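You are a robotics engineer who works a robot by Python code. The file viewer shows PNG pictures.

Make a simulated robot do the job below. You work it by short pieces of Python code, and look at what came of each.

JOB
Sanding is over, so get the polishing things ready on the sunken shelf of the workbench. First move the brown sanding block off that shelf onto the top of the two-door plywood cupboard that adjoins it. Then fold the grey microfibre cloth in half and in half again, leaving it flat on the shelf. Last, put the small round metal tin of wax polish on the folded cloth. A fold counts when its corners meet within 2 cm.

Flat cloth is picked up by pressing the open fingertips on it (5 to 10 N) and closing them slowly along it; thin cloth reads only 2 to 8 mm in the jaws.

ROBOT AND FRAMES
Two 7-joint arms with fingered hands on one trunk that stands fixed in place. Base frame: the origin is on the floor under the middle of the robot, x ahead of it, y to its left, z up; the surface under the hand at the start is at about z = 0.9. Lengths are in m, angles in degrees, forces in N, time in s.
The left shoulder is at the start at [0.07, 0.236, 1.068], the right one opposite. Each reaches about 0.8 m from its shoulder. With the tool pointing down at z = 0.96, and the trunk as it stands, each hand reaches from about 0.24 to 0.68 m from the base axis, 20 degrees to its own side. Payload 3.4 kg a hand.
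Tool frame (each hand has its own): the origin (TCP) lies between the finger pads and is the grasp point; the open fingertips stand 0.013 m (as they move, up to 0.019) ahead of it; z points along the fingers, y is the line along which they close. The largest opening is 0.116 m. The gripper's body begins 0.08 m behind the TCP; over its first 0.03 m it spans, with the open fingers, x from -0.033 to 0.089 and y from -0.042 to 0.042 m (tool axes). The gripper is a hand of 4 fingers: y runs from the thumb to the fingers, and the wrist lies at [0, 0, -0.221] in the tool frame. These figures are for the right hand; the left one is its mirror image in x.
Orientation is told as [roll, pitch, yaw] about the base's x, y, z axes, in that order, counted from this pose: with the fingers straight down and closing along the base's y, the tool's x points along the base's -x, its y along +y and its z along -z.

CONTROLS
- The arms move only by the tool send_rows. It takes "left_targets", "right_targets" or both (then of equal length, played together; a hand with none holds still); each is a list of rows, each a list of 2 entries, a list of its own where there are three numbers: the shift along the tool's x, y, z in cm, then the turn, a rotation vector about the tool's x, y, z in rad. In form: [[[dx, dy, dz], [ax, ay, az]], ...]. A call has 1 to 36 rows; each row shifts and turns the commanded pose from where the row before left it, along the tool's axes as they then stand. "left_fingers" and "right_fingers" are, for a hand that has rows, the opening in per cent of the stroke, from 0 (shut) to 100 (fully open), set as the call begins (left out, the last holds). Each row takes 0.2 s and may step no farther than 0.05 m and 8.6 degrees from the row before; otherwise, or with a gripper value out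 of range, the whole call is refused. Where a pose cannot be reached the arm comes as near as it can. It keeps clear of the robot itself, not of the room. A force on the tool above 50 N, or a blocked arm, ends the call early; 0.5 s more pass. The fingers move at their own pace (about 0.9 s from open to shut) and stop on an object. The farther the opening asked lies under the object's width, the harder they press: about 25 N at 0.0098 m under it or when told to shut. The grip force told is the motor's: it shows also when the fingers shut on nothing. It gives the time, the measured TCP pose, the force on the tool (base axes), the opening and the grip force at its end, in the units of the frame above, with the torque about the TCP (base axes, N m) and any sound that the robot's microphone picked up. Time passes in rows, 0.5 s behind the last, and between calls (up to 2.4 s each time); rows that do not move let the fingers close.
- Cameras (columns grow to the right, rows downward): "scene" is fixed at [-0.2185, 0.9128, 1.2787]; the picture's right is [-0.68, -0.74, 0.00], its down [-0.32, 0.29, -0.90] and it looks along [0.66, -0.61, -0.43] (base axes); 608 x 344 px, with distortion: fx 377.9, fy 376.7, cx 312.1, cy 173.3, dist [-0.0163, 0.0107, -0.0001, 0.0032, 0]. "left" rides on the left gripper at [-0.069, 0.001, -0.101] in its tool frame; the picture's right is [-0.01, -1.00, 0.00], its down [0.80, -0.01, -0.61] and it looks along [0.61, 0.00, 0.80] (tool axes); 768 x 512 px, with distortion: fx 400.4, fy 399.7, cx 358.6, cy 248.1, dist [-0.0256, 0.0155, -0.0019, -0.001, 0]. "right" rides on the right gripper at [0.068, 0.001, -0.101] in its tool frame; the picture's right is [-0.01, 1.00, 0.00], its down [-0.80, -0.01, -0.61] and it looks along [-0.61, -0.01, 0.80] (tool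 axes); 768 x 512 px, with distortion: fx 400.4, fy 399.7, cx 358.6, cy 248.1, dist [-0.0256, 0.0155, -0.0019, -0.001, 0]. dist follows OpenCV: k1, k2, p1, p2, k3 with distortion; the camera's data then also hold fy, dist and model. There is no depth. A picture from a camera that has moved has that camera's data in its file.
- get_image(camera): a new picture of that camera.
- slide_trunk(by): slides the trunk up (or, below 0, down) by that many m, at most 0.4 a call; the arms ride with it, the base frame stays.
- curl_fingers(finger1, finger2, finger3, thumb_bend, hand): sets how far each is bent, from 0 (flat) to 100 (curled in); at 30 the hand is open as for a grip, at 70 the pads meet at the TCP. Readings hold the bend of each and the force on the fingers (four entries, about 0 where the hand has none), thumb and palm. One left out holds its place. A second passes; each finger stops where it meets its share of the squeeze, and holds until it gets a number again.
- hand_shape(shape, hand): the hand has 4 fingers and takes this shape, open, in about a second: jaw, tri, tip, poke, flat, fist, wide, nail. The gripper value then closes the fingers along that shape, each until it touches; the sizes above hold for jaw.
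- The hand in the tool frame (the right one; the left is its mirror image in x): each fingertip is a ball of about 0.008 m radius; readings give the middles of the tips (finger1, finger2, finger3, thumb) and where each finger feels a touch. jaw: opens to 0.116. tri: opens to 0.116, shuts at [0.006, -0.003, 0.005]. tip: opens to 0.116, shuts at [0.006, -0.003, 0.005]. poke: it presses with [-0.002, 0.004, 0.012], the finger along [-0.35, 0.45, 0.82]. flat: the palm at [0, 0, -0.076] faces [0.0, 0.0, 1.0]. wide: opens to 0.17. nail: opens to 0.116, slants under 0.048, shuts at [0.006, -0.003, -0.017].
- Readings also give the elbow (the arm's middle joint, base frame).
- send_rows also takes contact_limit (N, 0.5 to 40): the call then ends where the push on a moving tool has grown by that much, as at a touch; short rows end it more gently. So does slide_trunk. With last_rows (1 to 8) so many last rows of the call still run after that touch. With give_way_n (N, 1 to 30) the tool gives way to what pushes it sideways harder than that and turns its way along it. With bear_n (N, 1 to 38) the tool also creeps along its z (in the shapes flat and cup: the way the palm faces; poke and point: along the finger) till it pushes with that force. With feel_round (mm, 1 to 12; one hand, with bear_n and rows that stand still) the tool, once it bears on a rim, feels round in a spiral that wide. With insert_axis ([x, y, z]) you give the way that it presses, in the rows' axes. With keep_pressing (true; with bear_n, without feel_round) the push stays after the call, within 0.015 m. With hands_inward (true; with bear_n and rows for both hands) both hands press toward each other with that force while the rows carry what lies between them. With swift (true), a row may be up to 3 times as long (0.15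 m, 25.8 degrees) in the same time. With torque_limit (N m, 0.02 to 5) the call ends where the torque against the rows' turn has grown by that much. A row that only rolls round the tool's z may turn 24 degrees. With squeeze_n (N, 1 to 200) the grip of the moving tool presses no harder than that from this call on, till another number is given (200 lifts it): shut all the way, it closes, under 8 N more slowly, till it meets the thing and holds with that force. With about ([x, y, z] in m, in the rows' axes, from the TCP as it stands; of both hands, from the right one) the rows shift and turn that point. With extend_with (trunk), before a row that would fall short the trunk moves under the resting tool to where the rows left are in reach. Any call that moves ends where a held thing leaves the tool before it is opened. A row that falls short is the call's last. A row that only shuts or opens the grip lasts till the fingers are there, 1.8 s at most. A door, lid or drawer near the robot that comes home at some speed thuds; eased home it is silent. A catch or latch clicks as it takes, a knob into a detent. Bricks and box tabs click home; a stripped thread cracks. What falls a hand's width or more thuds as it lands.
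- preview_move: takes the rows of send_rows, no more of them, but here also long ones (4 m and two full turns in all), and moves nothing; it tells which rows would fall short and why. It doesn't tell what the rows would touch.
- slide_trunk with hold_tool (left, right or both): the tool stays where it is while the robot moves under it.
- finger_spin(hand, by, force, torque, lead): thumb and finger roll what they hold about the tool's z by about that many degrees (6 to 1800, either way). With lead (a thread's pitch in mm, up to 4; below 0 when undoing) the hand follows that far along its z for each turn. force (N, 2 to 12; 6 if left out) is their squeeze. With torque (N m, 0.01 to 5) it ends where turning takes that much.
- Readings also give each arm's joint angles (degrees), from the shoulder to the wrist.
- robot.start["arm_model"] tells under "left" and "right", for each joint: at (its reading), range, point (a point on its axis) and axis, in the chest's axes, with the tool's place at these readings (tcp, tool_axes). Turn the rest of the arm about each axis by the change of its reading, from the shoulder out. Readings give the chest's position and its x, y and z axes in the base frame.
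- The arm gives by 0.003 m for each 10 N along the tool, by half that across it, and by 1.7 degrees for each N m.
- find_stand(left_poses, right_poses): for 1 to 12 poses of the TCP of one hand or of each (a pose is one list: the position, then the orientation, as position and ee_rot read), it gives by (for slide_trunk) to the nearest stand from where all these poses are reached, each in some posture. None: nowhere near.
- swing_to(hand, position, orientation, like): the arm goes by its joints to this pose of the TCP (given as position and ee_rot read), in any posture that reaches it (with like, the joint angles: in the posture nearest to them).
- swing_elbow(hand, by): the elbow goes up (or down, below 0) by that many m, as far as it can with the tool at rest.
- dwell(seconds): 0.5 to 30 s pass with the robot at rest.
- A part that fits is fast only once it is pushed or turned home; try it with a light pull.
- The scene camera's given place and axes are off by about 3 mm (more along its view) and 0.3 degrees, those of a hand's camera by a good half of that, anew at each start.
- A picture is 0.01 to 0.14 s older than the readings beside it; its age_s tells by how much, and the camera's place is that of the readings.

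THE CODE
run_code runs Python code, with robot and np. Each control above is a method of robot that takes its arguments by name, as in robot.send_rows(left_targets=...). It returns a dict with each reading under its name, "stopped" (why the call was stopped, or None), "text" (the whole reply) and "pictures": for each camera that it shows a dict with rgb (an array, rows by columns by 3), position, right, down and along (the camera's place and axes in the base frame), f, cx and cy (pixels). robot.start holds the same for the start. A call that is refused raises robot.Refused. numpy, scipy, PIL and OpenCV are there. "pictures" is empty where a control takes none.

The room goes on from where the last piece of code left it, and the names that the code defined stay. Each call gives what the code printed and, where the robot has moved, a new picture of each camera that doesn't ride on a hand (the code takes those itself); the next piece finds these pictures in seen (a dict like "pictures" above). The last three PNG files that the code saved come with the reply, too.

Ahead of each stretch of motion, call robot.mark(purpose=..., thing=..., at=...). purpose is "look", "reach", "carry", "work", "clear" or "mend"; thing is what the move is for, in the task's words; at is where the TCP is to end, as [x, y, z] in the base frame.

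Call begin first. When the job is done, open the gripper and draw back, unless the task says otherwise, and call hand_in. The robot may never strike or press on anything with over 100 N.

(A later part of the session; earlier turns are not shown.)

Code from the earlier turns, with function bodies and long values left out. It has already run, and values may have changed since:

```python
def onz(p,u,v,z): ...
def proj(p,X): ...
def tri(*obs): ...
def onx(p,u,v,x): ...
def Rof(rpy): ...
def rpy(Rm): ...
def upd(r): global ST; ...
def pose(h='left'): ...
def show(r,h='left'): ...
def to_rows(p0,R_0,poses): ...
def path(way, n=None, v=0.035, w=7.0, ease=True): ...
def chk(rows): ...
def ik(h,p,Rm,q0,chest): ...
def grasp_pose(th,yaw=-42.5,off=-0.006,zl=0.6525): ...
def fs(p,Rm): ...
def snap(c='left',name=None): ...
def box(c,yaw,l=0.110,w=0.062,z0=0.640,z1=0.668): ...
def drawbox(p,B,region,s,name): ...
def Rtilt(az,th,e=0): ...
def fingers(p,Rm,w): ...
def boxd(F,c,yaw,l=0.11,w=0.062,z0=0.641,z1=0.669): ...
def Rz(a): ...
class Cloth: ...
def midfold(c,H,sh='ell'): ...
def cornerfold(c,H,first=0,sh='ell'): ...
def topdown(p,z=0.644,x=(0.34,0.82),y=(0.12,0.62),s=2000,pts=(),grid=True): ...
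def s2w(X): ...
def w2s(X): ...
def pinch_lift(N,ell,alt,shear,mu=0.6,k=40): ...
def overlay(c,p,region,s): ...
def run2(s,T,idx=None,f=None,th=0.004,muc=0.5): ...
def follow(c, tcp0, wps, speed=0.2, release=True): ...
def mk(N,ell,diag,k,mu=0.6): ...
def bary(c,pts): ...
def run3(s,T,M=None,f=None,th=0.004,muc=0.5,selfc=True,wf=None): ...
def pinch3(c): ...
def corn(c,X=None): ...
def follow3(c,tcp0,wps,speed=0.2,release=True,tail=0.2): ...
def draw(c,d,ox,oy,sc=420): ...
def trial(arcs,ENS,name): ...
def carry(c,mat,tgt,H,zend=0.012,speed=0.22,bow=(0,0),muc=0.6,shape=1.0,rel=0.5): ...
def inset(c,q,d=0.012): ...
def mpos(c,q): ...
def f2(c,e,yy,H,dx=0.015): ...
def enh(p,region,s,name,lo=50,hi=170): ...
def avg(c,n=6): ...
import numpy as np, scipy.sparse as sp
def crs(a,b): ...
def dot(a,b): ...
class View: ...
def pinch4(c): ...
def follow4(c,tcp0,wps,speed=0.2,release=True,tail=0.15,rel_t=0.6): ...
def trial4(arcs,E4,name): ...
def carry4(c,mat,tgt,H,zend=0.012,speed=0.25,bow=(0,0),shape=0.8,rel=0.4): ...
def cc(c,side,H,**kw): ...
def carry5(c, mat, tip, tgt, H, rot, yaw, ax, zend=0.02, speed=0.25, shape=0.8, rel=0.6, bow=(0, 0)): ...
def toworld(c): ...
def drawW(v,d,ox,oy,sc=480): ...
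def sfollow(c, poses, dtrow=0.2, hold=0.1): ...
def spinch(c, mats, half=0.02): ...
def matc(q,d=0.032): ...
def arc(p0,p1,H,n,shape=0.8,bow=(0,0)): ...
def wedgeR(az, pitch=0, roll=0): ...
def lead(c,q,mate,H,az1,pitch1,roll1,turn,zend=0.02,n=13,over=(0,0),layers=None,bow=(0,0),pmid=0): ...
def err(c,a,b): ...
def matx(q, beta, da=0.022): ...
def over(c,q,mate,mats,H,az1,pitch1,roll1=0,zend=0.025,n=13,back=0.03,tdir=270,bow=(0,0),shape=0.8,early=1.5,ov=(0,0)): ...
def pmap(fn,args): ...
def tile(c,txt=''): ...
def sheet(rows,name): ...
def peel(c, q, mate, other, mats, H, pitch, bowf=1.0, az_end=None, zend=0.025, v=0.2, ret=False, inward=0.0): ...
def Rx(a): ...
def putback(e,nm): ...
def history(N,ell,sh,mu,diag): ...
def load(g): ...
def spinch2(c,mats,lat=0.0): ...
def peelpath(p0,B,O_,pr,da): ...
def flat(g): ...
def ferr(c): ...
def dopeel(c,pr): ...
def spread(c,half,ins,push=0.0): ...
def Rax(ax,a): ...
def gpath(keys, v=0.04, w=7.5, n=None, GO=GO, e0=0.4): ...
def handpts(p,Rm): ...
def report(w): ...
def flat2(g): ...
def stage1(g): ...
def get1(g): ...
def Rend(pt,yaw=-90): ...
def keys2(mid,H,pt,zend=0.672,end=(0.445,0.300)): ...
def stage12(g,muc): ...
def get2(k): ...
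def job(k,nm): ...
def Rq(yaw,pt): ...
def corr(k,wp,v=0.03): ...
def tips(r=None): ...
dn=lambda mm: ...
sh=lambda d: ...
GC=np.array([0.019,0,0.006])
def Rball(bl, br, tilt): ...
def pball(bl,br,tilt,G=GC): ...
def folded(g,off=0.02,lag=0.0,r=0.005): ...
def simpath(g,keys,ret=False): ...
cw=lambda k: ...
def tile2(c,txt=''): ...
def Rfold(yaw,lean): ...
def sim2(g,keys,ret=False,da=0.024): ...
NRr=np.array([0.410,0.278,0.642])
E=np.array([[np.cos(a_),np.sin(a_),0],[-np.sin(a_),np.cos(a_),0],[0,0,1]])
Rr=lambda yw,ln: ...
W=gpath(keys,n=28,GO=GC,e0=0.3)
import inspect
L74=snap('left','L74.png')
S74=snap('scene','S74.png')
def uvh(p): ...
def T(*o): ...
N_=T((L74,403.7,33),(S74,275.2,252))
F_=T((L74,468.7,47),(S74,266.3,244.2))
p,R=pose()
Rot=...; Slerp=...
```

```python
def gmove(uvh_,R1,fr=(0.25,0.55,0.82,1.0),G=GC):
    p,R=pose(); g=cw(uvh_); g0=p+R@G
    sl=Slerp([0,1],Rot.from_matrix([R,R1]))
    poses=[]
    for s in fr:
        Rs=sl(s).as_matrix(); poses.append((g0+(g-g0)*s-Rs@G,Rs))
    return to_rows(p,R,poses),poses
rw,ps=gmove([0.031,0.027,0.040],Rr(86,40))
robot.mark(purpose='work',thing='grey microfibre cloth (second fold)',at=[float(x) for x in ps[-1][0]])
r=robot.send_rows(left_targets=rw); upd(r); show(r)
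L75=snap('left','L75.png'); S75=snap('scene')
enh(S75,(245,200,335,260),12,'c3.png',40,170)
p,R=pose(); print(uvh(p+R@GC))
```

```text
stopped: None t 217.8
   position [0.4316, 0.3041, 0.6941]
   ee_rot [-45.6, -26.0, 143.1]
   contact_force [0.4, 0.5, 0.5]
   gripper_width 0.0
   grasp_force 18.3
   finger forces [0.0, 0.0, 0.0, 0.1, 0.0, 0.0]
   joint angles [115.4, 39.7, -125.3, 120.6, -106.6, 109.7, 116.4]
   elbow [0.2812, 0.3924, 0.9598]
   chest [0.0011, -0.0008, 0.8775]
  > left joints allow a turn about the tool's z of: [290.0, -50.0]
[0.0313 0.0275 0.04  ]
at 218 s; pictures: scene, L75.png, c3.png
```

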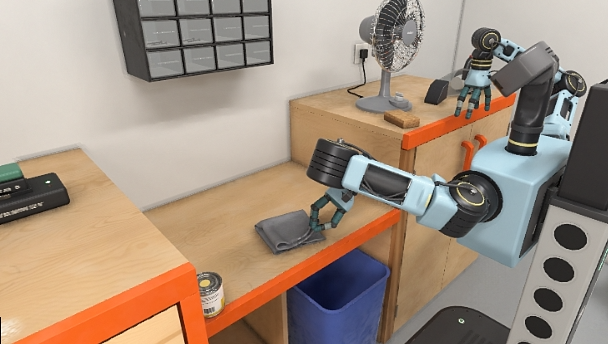

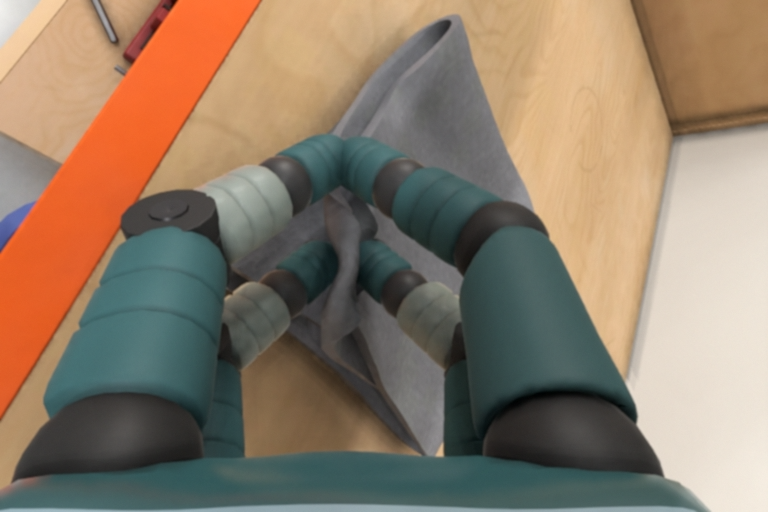

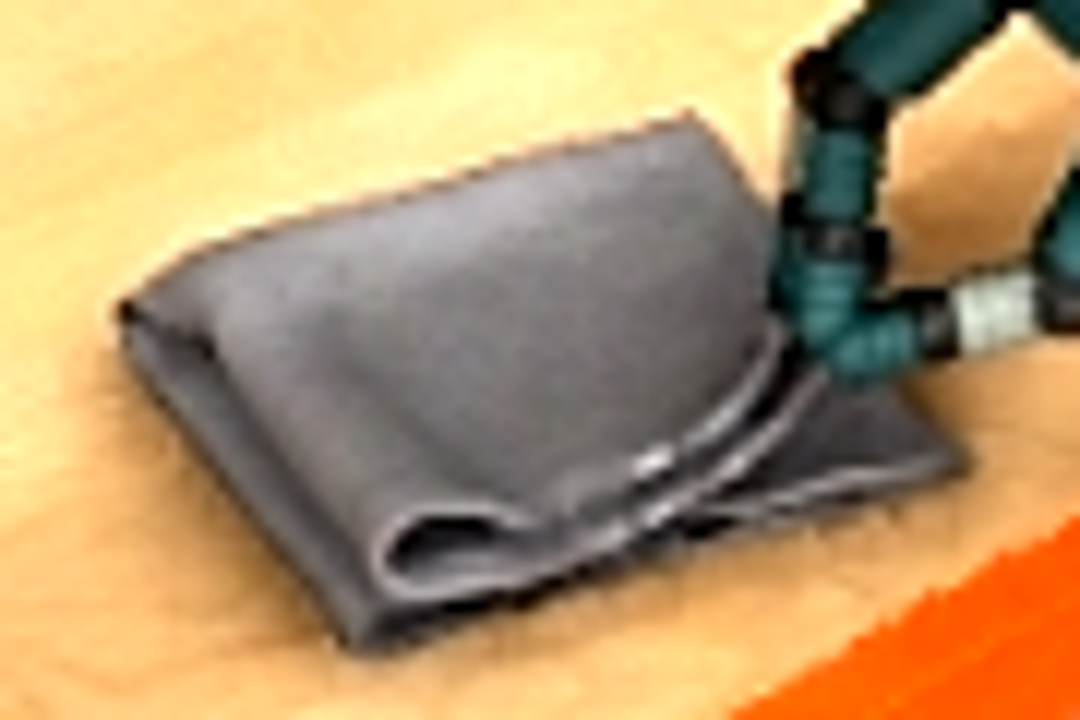

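```python
F_=tri((L75,455,17),(S75,276,247)); print(F_,uvh(F_[0]))
enh(L75,(210,170,470,460),4,'c2.png',30,170)
enh(L75,(300,0,540,200),4,'c1.png',40,190)
for nm,X in [('NR',cw([0,0,0.002])),('A',cw([-0.003,0.005,0.006])),('N',N_[0])]:
    print(nm,np.round(proj(L75,X),1))
```

```text
(array([0.4502, 0.4293, 0.6698]), [0.0007, 0.0007]) [0.0078 0.1564 0.0278]
NR [[199.9 264.3]]
A [[206.6 248.5]]
N [[426.9  34. ]]
at 218 s; pictures: c2.png, c1.png
```

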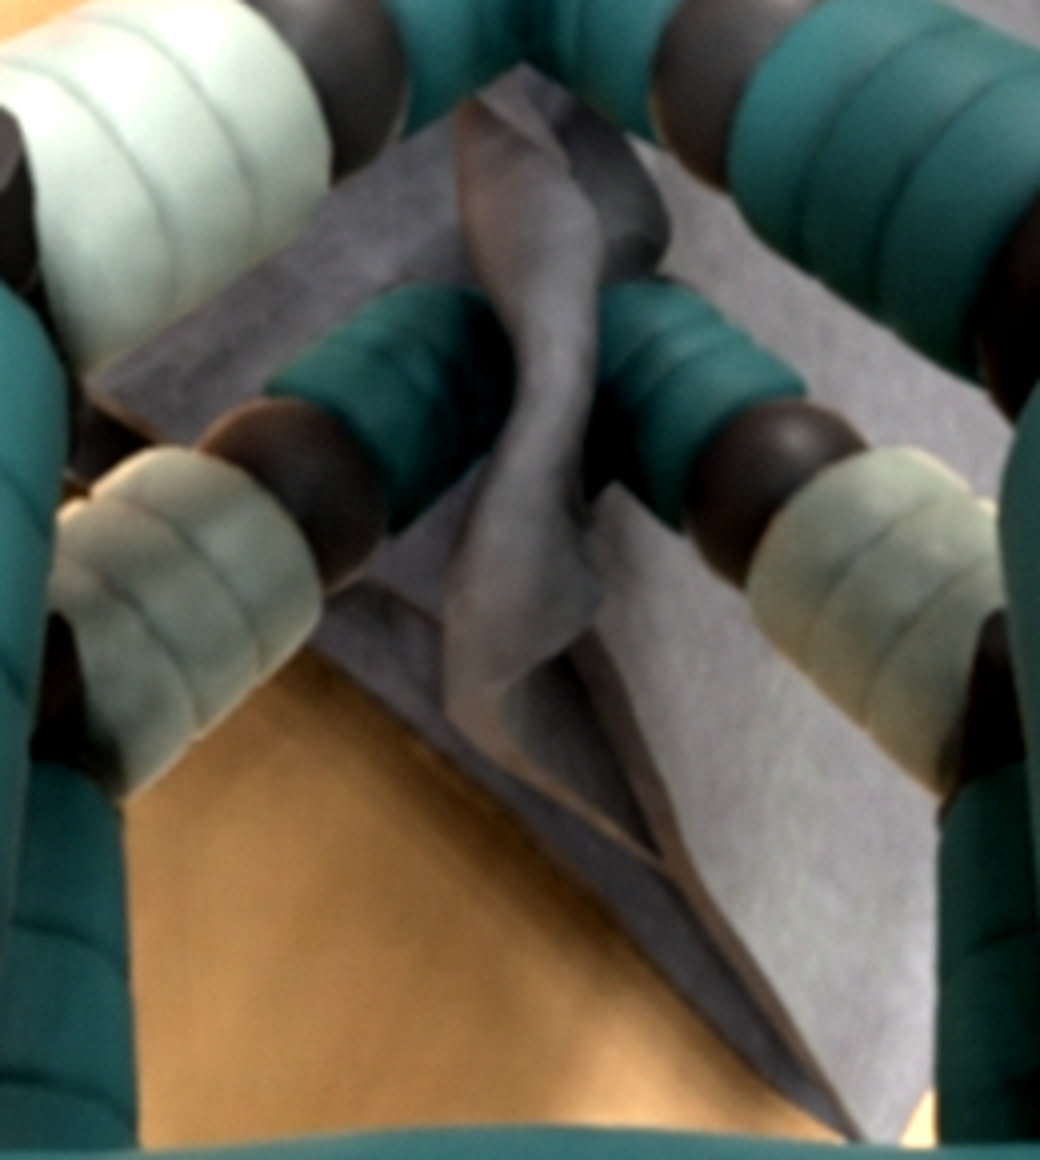

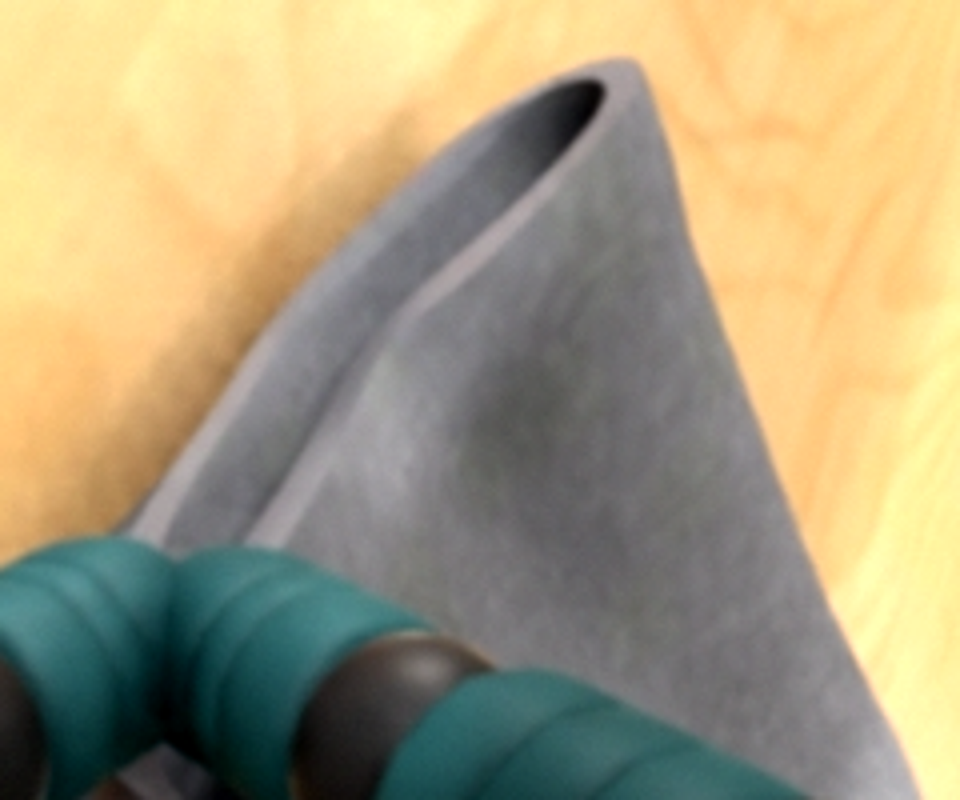

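```python
def Q(pic,u,v,z): 
    q=onz(pic,u,v,z); return np.round(q,4),uvh(q)
c=lambda x,y:(210+x/4,170+y/4)
for z in (0.647,0.650,0.653): print('A',z,Q(L75,*c(88,385),z))
for z in (0.642,0.644): print('NR?',z,Q(L75,*c(70,487),z))
print('bottom right edge',[Q(L75,*c(*xy),0.642)[1] for xy in [(310,648),(500,800),(700,1005),(845,1135)]])
print('A layer edge',[Q(L75,*c(*xy),0.649)[1] for xy in [(160,440),(365,580),(440,620)]])
for z in (0.655,0.66,0.665,0.67):
    print('flap top edge',z,[Q(L75,*c(*xy),z)[1] for xy in [(690,860),(790,1010),(865,1135)]])
print('A',tri((L75,*c(88,385)),(S75,325.5,238.3)))
print('NR',tri((L75,*c(70,487)),(S75,325.5,238.8)))
```

```text
A 0.647 (array([0.4196, 0.2823, 0.647 ]), array([0.0085, 0.0062, 0.005 ]))
A 0.65 (array([0.4184, 0.2819, 0.65  ]), array([0.0074, 0.0056, 0.008 ]))
A 0.653 (array([0.4172, 0.2815, 0.653 ]), array([0.0063, 0.0049, 0.011 ]))
NR? 0.642 (array([0.4247, 0.2737, 0.642 ]), array([ 0.0153, -0.0012,  0.    ]))
NR? 0.644 (array([0.4238, 0.2735, 0.644 ]), array([ 0.0145, -0.0015,  0.002 ]))
bottom right edge [array([0.0472, 0.001 , 0.    ]), array([0.0802, 0.001 , 0.    ]), array([ 0.1273, -0.0037,  0.    ]), array([ 0.1677, -0.0058,  0.    ])]
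A layer edge [array([0.0165, 0.0061, 0.007 ]), array([0.0437, 0.0086, 0.007 ]), array([0.0543, 0.0106, 0.007 ])]
flap top edge 0.655 [array([0.0987, 0.007 , 0.013 ]), array([0.1274, 0.0008, 0.013 ]), array([ 0.1528, -0.0058,  0.013 ])]
flap top edge 0.66 [array([0.0933, 0.0059, 0.018 ]), array([ 0.1209, -0.0001,  0.018 ]), array([ 0.1453, -0.0064,  0.018 ])]
flap top edge 0.665 [array([0.0879, 0.0048, 0.023 ]), array([ 0.1144, -0.001 ,  0.023 ]), array([ 0.1379, -0.007 ,  0.023 ])]
flap top edge 0.67 [array([0.0825, 0.0037, 0.028 ]), array([ 0.1079, -0.0018,  0.028 ]), array([ 0.1304, -0.0077,  0.028 ])]
A (array([0.417 , 0.2809, 0.6454]), [0.0033, 0.0033])
NR (array([0.4247, 0.2727, 0.6354]), [0.0029, 0.0029])
at 218 s; pictures: none, as the robot has not moved
```

```python
p,R=pose()
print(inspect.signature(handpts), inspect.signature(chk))
keys=[[0.031,0.027,0.040],[0.026,0.021,0.043],[0.018,0.012,0.046],[0.008,0.001,0.048],[-0.002,-0.010,0.051],[-0.011,-0.020,0.058],[-0.017,-0.027,0.070],[-0.020,-0.030,0.084],[-0.021,-0.031,0.094]]
poses=[]
for i,k in enumerate(keys):
    Rs=Rr(86-0.8*i,40); poses.append((cw(k)-Rs@GC,Rs))
poses[0]=(p,R)
rw=to_rows(p,R,poses)
pv=robot.preview_move(left_targets=rw); print(pv['text'])
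try:
    hp=handpts(p,R); print(np.array(hp).shape)
except Exception as e: print(e)
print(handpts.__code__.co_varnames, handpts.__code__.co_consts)
```

```text
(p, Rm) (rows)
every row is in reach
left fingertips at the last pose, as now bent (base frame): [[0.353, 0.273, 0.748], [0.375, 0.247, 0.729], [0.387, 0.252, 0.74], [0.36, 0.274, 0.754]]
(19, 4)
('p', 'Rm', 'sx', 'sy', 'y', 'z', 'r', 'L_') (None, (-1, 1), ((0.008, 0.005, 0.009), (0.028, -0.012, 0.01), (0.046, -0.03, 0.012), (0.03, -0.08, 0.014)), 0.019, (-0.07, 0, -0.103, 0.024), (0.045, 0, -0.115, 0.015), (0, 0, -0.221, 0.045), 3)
at 220 s; pictures: scene
```

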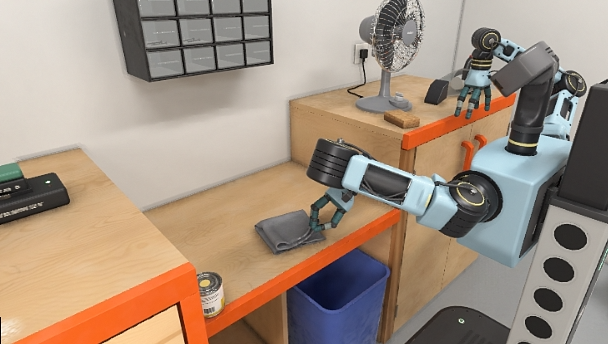

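```python
rw2=[[[0,0,0],[0,0,0]]]+rw
robot.mark(purpose='clear',thing='grey microfibre cloth',at=[float(x) for x in poses[-1][0]])
r=robot.send_rows(left_targets=rw2,left_fingers=27); upd(r); show(r)
L76=snap('left','L76.png'); S76=snap('scene')
enh(S76,(245,200,335,260),12,'c3.png',40,170)
```

```text
stopped: None t 223.8
   position [0.369, 0.2595, 0.7481]
   ee_rot [-45.7, -25.9, 136.7]
   contact_force [-0.7, 0.6, -0.3]
   gripper_width 0.0309
   grasp_force 0.1
   finger forces [0.0, 0.0, 0.0, 0.0, 0.0, 0.0]
   joint angles [134.7, 31.3, -127.3, 134.8, -87.9, 105.6, 123.3]
   elbow [0.2571, 0.3601, 1.0355]
   chest [0.0013, 0.0001, 0.8757]
  > left joints allow a turn about the tool's z of: [290.0, -50.0]
at 224 s; pictures: scene, L76.png, c3.png
```

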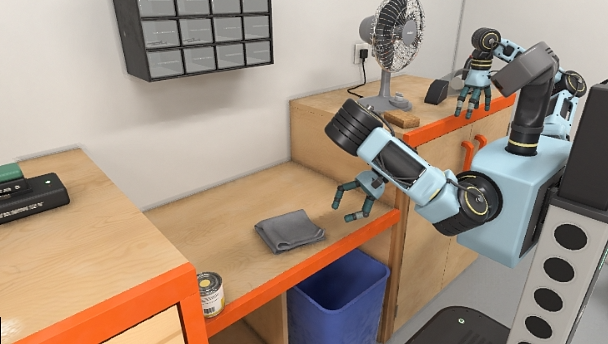

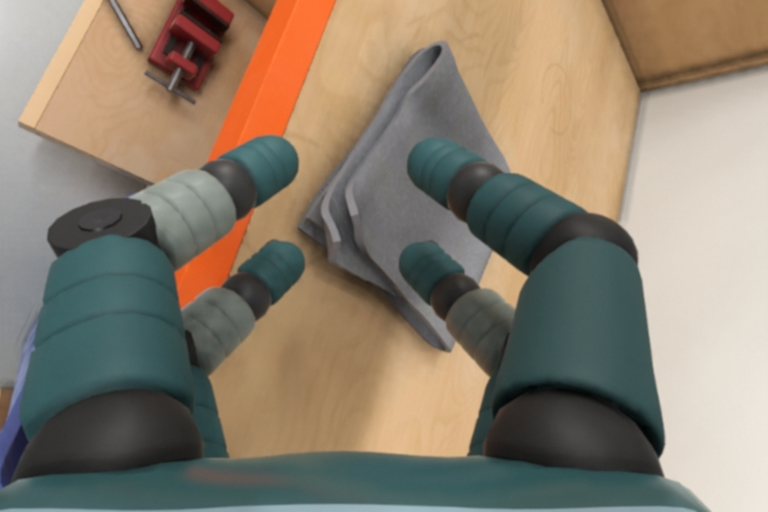

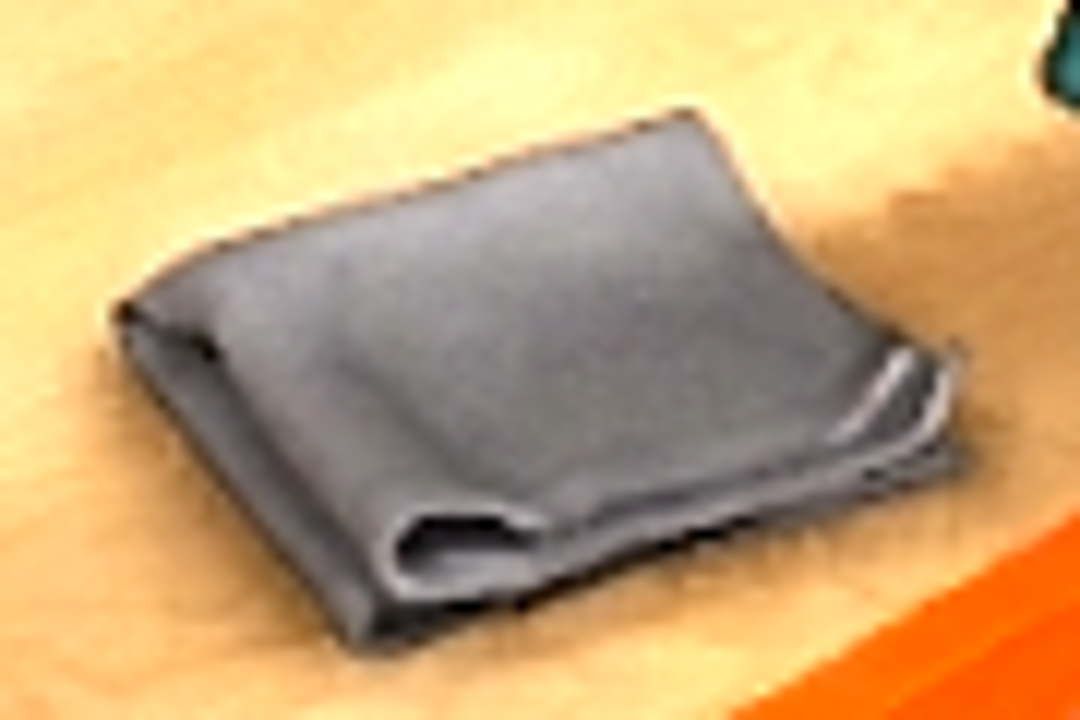

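```python
L77=snap('left','L77.png'); S77=snap('scene')
enh(S77,(245,200,335,260),12,'c3.png',40,170)
enh(L77,(285,160,425,310),7,'c1.png',40,180)
```

```text
at 224 s; pictures: L77.png, c3.png, c1.png
```

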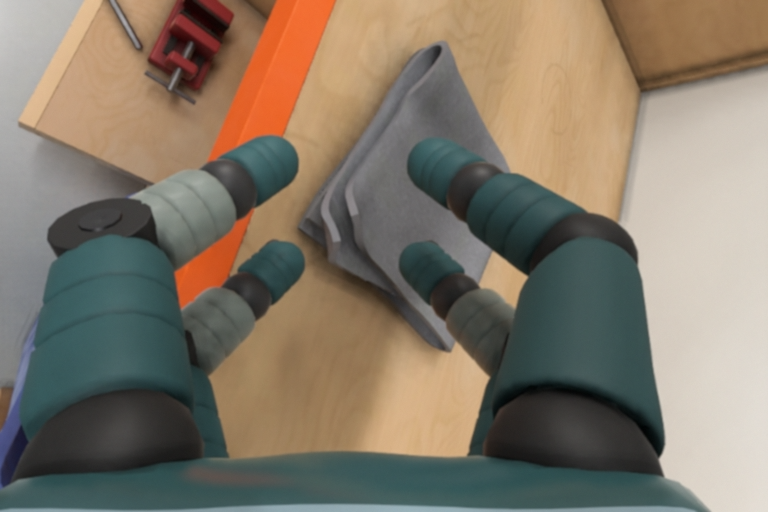

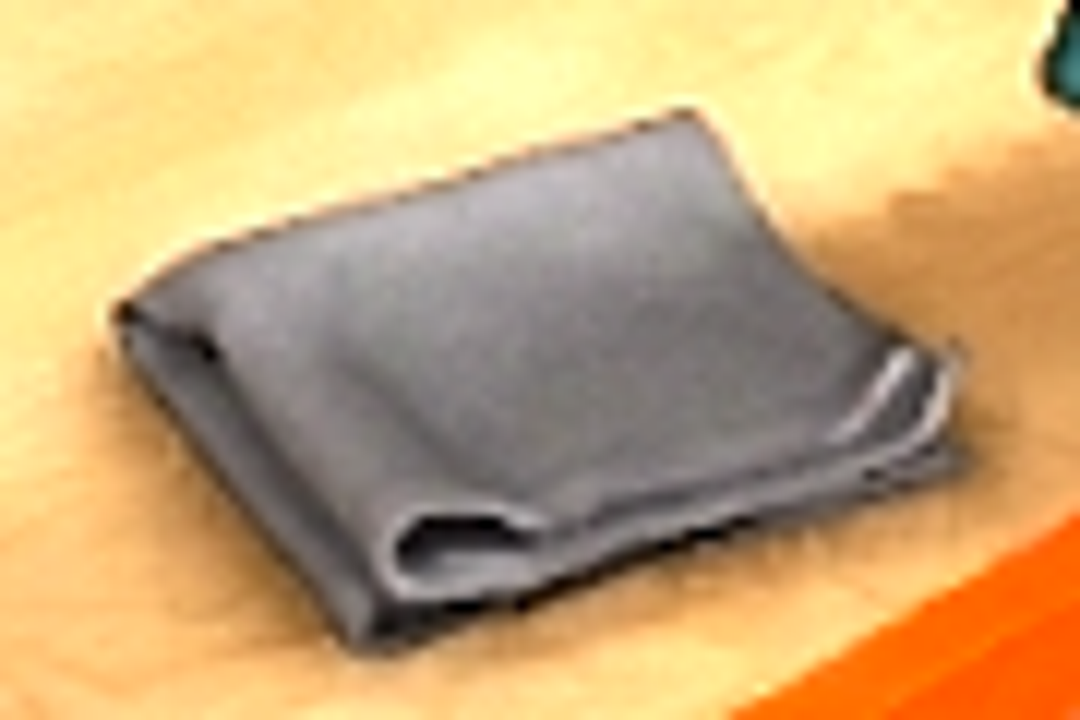

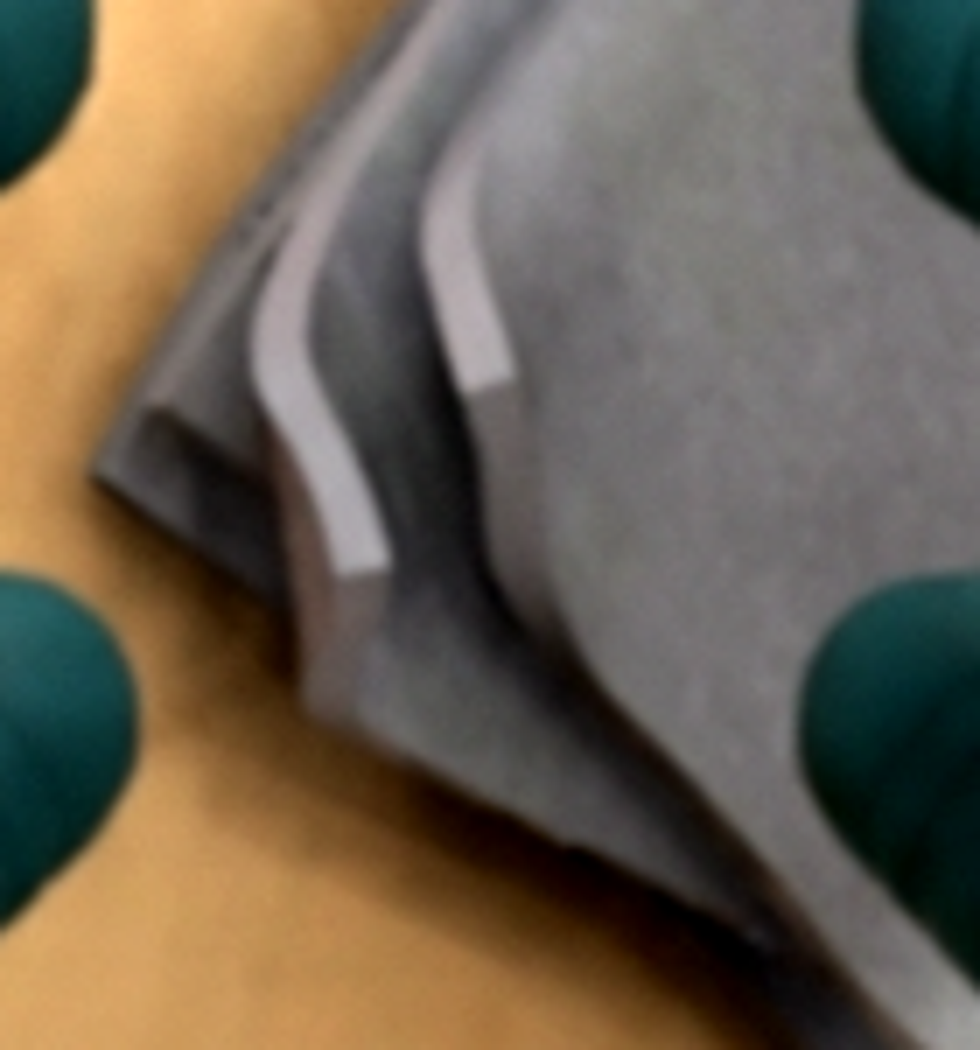

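```python
c=lambda x,y:(285+x/7,160+y/7); s=lambda x,y:(245+x/12-0.5,200+y/12-0.5)
cs={}
for nm,a,b in [('NR',c(97,475),s(968,470)),('A',c(152,410),s(965,455)),('B',c(362,572),s(955,352)),('FR',c(492,385),s(905,352))]:
    t=tri((L77,a[0]-0.5,a[1]-0.5),(S77,*b)); cs[nm]=t[0]; print(nm,t,uvh(t[0]))
import itertools
for a,b in itertools.combinations(cs,2): print(a,b,np.round(np.linalg.norm(cs[a]-cs[b]),4),np.round(np.linalg.norm((cs[a]-cs[b])[:2]),4))
print(Q(L77,*c(97,475),0.641),Q(L77,*c(152,410),0.647))
print('B edge',[Q(L77,*c(*xy),0.654)[1] for xy in [(310,715),(560,850),(770,950)]])
print('FR edge',[Q(L77,*c(*xy),0.658)[1] for xy in [(560,630),(700,790),(880,1020)]])
```

```text
NR (array([0.4153, 0.277 , 0.6391]), [0.0025, 0.0025]) [ 0.0054  0.0002 -0.0029]
A (array([0.4125, 0.2816, 0.6476]), [0.0019, 0.0019]) [0.0017 0.0041 0.0056]
B (array([0.425 , 0.2728, 0.6661]), [0.0023, 0.0023]) [ 0.0158 -0.0019  0.0241]
FR (array([0.4257, 0.2891, 0.6733]), [0.0021, 0.0021]) [0.013  0.0141 0.0313]
NR A 0.0101 0.0054
NR B 0.029 0.0106
NR FR 0.0377 0.0159
A B 0.024 0.0153
A FR 0.0298 0.0151
B FR 0.0178 0.0163
(array([0.4119, 0.2754, 0.641 ]), array([ 0.0024, -0.0021, -0.001 ])) (array([0.4112, 0.2809, 0.647 ]), array([0.0006, 0.0031, 0.005 ]))
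B edge [array([ 0.0238, -0.0112,  0.012 ]), array([ 0.0542, -0.0064,  0.012 ]), array([ 0.083 , -0.0007,  0.012 ])]
FR edge [array([0.0397, 0.0078, 0.016 ]), array([0.0624, 0.0052, 0.016 ]), array([ 0.0966, -0.0004,  0.016 ])]
at 224 s; pictures: none, as the robot has not moved
```

```python
r=robot.dwell(seconds=2); upd(r)
L78=snap('left'); S78=snap('scene')
enh(L78,(285,160,425,310),7,'c1.png',40,180)
enh(S78,(245,200,335,260),12,'c3.png',40,170)
```

```text
at 226 s; pictures: scene, c1.png, c3.png
```

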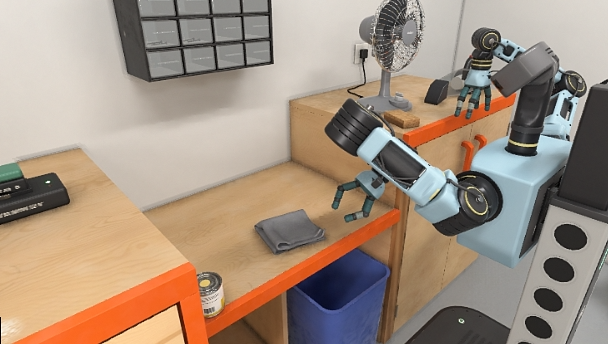

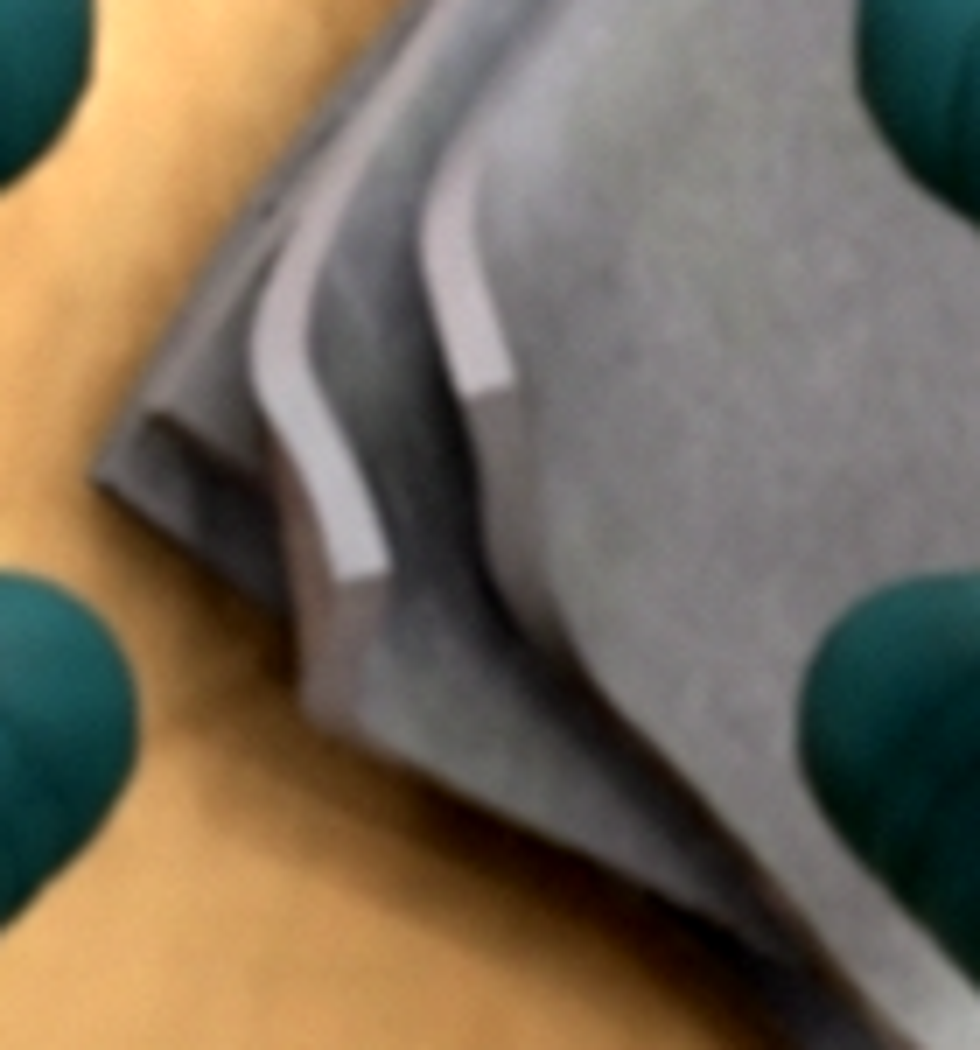

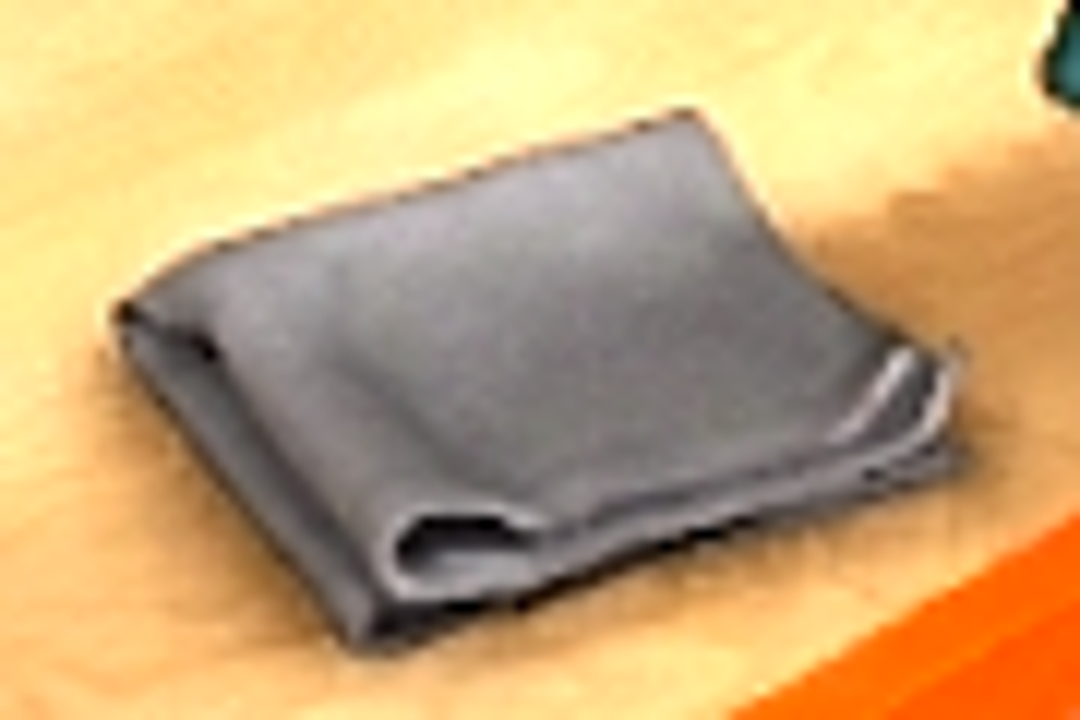

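```python
c=lambda x,y:(285+x/7-0.5,160+y/7-0.5)
def flat(k1,k2):
    m=(k1+k2)/2; d=k2-k1; n=np.array([d[1],-d[0],0]); n=n/np.linalg.norm(n)
    if n[0]>0: n=-n
    return m+n*np.linalg.norm(d)/2
for nm,k1,k2,tp,hs in [('B',(280,355),(328,712),(362,575),(0.010,0.013,0.016)),('FR',(447,225),(520,590),(492,388),(0.015,0.018,0.021))]:
    for h in hs:
        a=uvh(onz(L78,*c(*k1),0.642+h)); b=uvh(onz(L78,*c(*k2),0.642+h))
        s_=np.linalg.norm(a-b)/np.sqrt(2)
        best=min(((abs(np.linalg.norm(t-a)-s_)+abs(np.linalg.norm(t-b)-s_),tuple(t)) for t in [uvh(onz(L78,*c(*tp),0.642+hh)) for hh in np.arange(h,0.05,0.0005)]))
        print(nm,h,a,b,'s',round(s_,4),'flat',np.round(flat(a,b),4),'tip',np.round(best[1],4),round(best[0],4))
topdown(L78,0.656,(0.38,0.62),(0.22,0.46),4000).save('c2.png')
```

```text
B 0.01 [0.0048 0.0124 0.01  ] [ 0.0259 -0.0091  0.01  ] s 0.0213 flat [ 0.0046 -0.0089  0.01  ] tip [ 0.0122 -0.0039  0.0255] 0.0024
B 0.013 [0.0031 0.011  0.013 ] [ 0.0239 -0.0101  0.013 ] s 0.021 flat [ 0.0029 -0.01    0.013 ] tip [ 0.0106 -0.0049  0.028 ] 0.0024
B 0.016 [0.0014 0.0097 0.016 ] [ 0.0219 -0.0111  0.016 ] s 0.0207 flat [ 0.0012 -0.011   0.016 ] tip [ 0.0086 -0.0061  0.031 ] 0.0023
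FR 0.015 [0.0094 0.0293 0.015 ] [0.0339 0.0088 0.015 ] s 0.0226 flat [0.0114 0.0068 0.015 ] tip [0.0144 0.0157 0.0255] 0.0053
FR 0.018 [0.0077 0.0277 0.018 ] [0.0317 0.0075 0.018 ] s 0.0222 flat [0.0096 0.0056 0.018 ] tip [0.0127 0.0144 0.028 ] 0.0052
FR 0.021 [0.0059 0.026  0.021 ] [0.0295 0.0061 0.021 ] s 0.0218 flat [0.0078 0.0042 0.021 ] tip [0.0111 0.0131 0.0305] 0.005
at 226 s; pictures: c2.png
```

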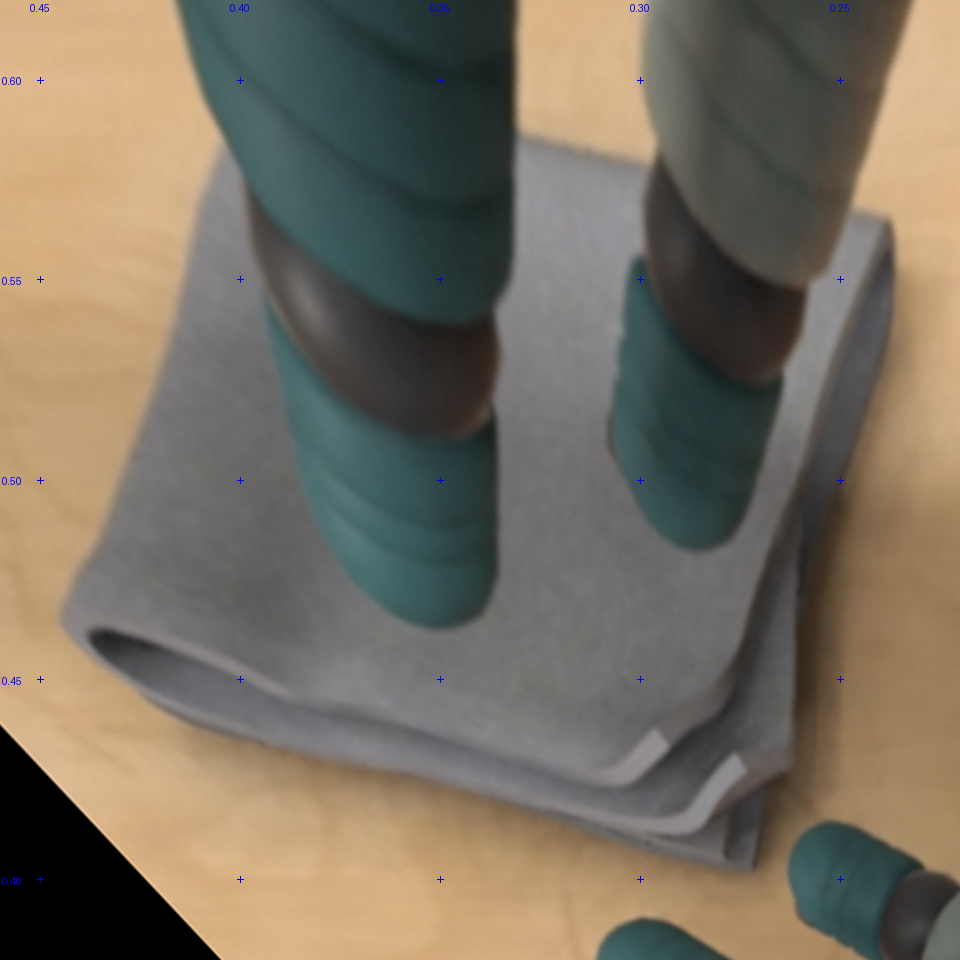

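```python
def Rtool(azy,ely,elx):
    a,e=np.radians(azy),np.radians(ely)
    y=np.array([np.cos(a)*np.cos(e),np.sin(a)*np.cos(e),np.sin(e)])
    h=np.cross(y,[0,0,-1.]); h/=np.linalg.norm(h)   # level x
    zz=np.cross(h,y)
    s_=np.sin(np.radians(elx))/zz[2]
    x=h*np.sqrt(1-s_**2)+zz*s_
    return np.column_stack([x,y,np.cross(x,y)])
Rp=Rtool(-150,-13,-16); print(np.round(Rp,3), np.round(rpy(Rp),1))
p,R=pose()
G2=np.array([0.019,0.0573,0.008])
print('start ball',p+R@G2, uvh(p+R@G2))
from scipy.interpolate import CubicSpline, PchipInterpolator
def flow(pts,R0,R1,n,G,rot=(0,1)):
    pts=np.array(pts,float); d=np.r_[0,np.cumsum(np.linalg.norm(np.diff(pts,axis=0),axis=1))]
    cs_=CubicSpline(d/d[-1],pts,bc_type='natural') if len(pts)>2 else (lambda s:pts[0]+(pts[1]-pts[0])*s)
    sl=Slerp([0,1],Rot.from_matrix([R0,R1])); out=[]
    for i in range(1,n+1):
        t=i/n; s_=0.5*t+0.5*(3*t*t-2*t**3)
        Rs=sl(float(np.clip((s_-rot[0])/(rot[1]-rot[0]),0,1))).as_matrix()
        out.append((cs_(s_)-Rs@G,Rs))
    return out
ps=flow([p+R@G2,cw([-0.02,-0.02,0.064]),cw([0.02,0.018,0.060]),cw([0.034,0.029,0.047])],R,Rp,8,G2)
rw=to_rows(p,R,ps); print(chk(rw))
for q,Rq in ps:
    print(np.round(q,3),[uvh(q+Rq@np.array([sx*0.019,sy*0.0573,0.008]))[2] for sx,sy in [(1,1),(-1,1),(1,-1),(-1,-1)]],uvh(q+Rq@G2))
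print(robot.preview_move(left_targets=rw)['text'])
```

```text
[[ 0.535 -0.844  0.045]
 [-0.799 -0.487  0.353]
 [-0.276 -0.225 -0.935]] [-13.5 -16.  123.8]
start ball [0.3429 0.2369 0.6981] [-0.0571 -0.0542  0.0561]
(8, np.float64(2.373673421225654), np.float64(4.867554072261689))
[0.379 0.267 0.749] [np.float64(0.0579), np.float64(0.0741), np.float64(0.1283), np.float64(0.1445)] [-0.0493 -0.0472  0.0579]
[0.394 0.277 0.749] [np.float64(0.0603), np.float64(0.0761), np.float64(0.1257), np.float64(0.1414)] [-0.0383 -0.0371  0.0603]
[0.411 0.289 0.748] [np.float64(0.0631), np.float64(0.0781), np.float64(0.1221), np.float64(0.1371)] [-0.0249 -0.0247  0.0631]
[0.431 0.303 0.747] [np.float64(0.0655), np.float64(0.0796), np.float64(0.1172), np.float64(0.1313)] [-0.0102 -0.0104  0.0655]
[0.45  0.316 0.743] [np.float64(0.0657), np.float64(0.0788), np.float64(0.1097), np.float64(0.1228)] [0.0044 0.0038 0.0657]
[0.466 0.327 0.735] [np.float64(0.0616), np.float64(0.0737), np.float64(0.0983), np.float64(0.1103)] [0.0173 0.0157 0.0616]
[0.479 0.335 0.724] [np.float64(0.0539), np.float64(0.0651), np.float64(0.0843), np.float64(0.0954)] [0.0273 0.0239 0.0539]
[0.487 0.34  0.715] [np.float64(0.047), np.float64(0.0575), np.float64(0.0728), np.float64(0.0833)] [0.034 0.029 0.047]
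every row is in reach
left fingertips at the last pose, as now bent (base frame): [[0.458, 0.344, 0.709], [0.477, 0.313, 0.699], [0.518, 0.337, 0.709], [0.498, 0.367, 0.719]]
at 226 s; pictures: scene
```

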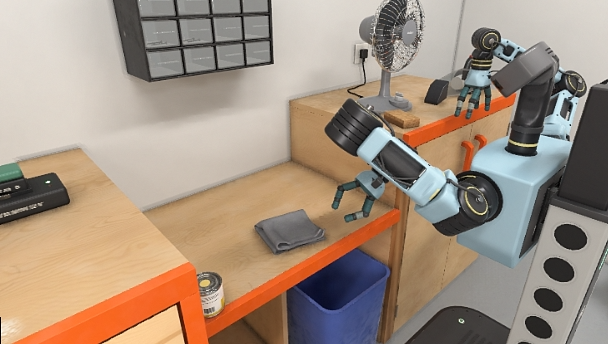

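```python
robot.mark(purpose='reach',thing='grey microfibre cloth (smooth the curled corner flat)',at=[float(x) for x in ps[-1][0]])
r=robot.send_rows(left_targets=rw,left_fingers=85); upd(r); show(r)
L79=snap('left','L79.png'); S79=snap('scene')
print(tips()); print([uvh(t) for t in tips()])
enh(S79,(245,190,345,260),11,'c3.png',40,170)
```

```text
stopped: None t 228.2
   position [0.4859, 0.3393, 0.7137]
   ee_rot [-13.3, -16.0, 123.9]
   contact_force [-0.9, -0.9, -1.2]
   gripper_width 0.1002
   grasp_force 0.1
   finger forces [0.0, 0.0, 0.0, 0.0, 0.0, 0.1]
   joint angles [125.5, 52.0, -126.8, 101.8, -87.7, 90.8, 74.6]
   elbow [0.232, 0.4369, 0.9732]
   chest [0.0015, 0.0005, 0.8759]
  > left joints allow a turn about the tool's z of: [240.0, -100.0]
[[0.4276 0.3285 0.7016]
 [0.448  0.2977 0.6913]
 [0.5435 0.3538 0.7164]
 [0.525  0.3827 0.7258]]
[array([0.0067, 0.0531, 0.0596]), array([0.033 , 0.0272, 0.0493]), array([0.1149, 0.1019, 0.0744]), array([0.0907, 0.1263, 0.0838])]
at 228 s; pictures: scene, L79.png, c3.png
```

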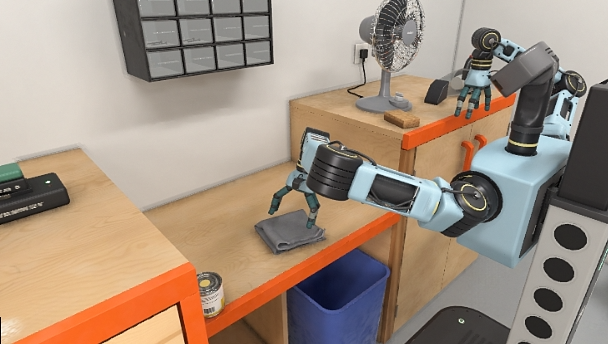

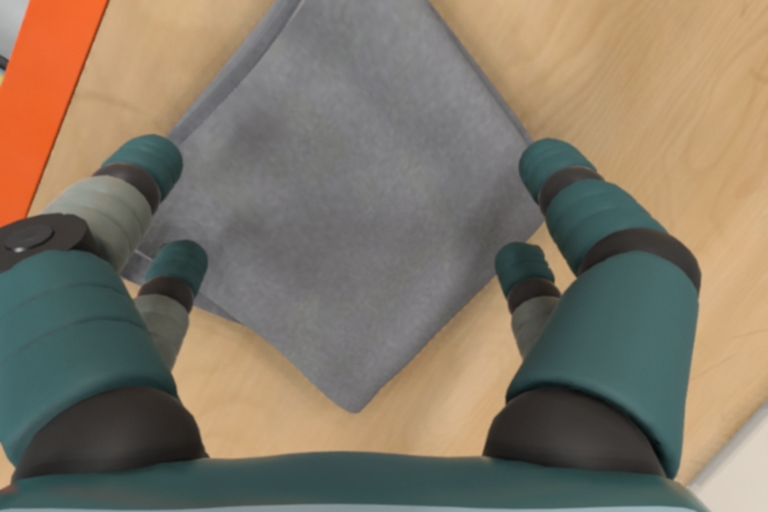

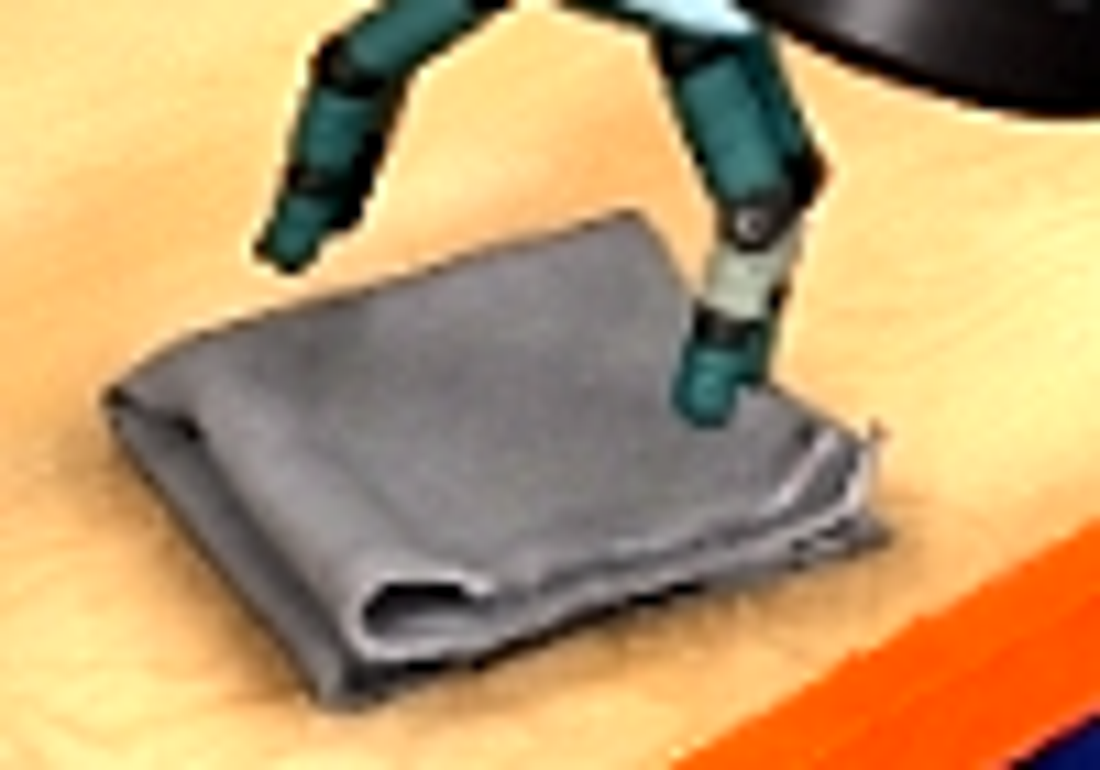

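```python
enh(L79,(100,200,260,340),7,'c1.png',40,180)
for nm,k in [('NR',[0.003,-0.002,0.001]),('A',[0.001,0.003,0.006]),('Btip',[0.012,-0.004,0.026]),('FRtip',[0.013,0.014,0.029]),('FRk1',[0.0077,0.0277,0.018]),('Bk1',[0.003,0.011,0.013])]:
    q=proj(L79,cw(k))[0]; print(nm,np.round(q,1),np.round((q-[100,200])*7))
p,R=pose(); print(R.T@(tips()[1]-p))
```

```text
NR [105. 229.] [ 35. 203.]
A [103.  220.8] [ 21. 146.]
Btip [101.5 266.7] [ 10. 467.]
FRtip [129.1 235.9] [204. 251.]
FRk1 [145.5 192.3] [319. -54.]
Bk1 [113.1 213.9] [92. 97.]
[0.019  0.0573 0.0048]
at 228 s; pictures: c1.png
```

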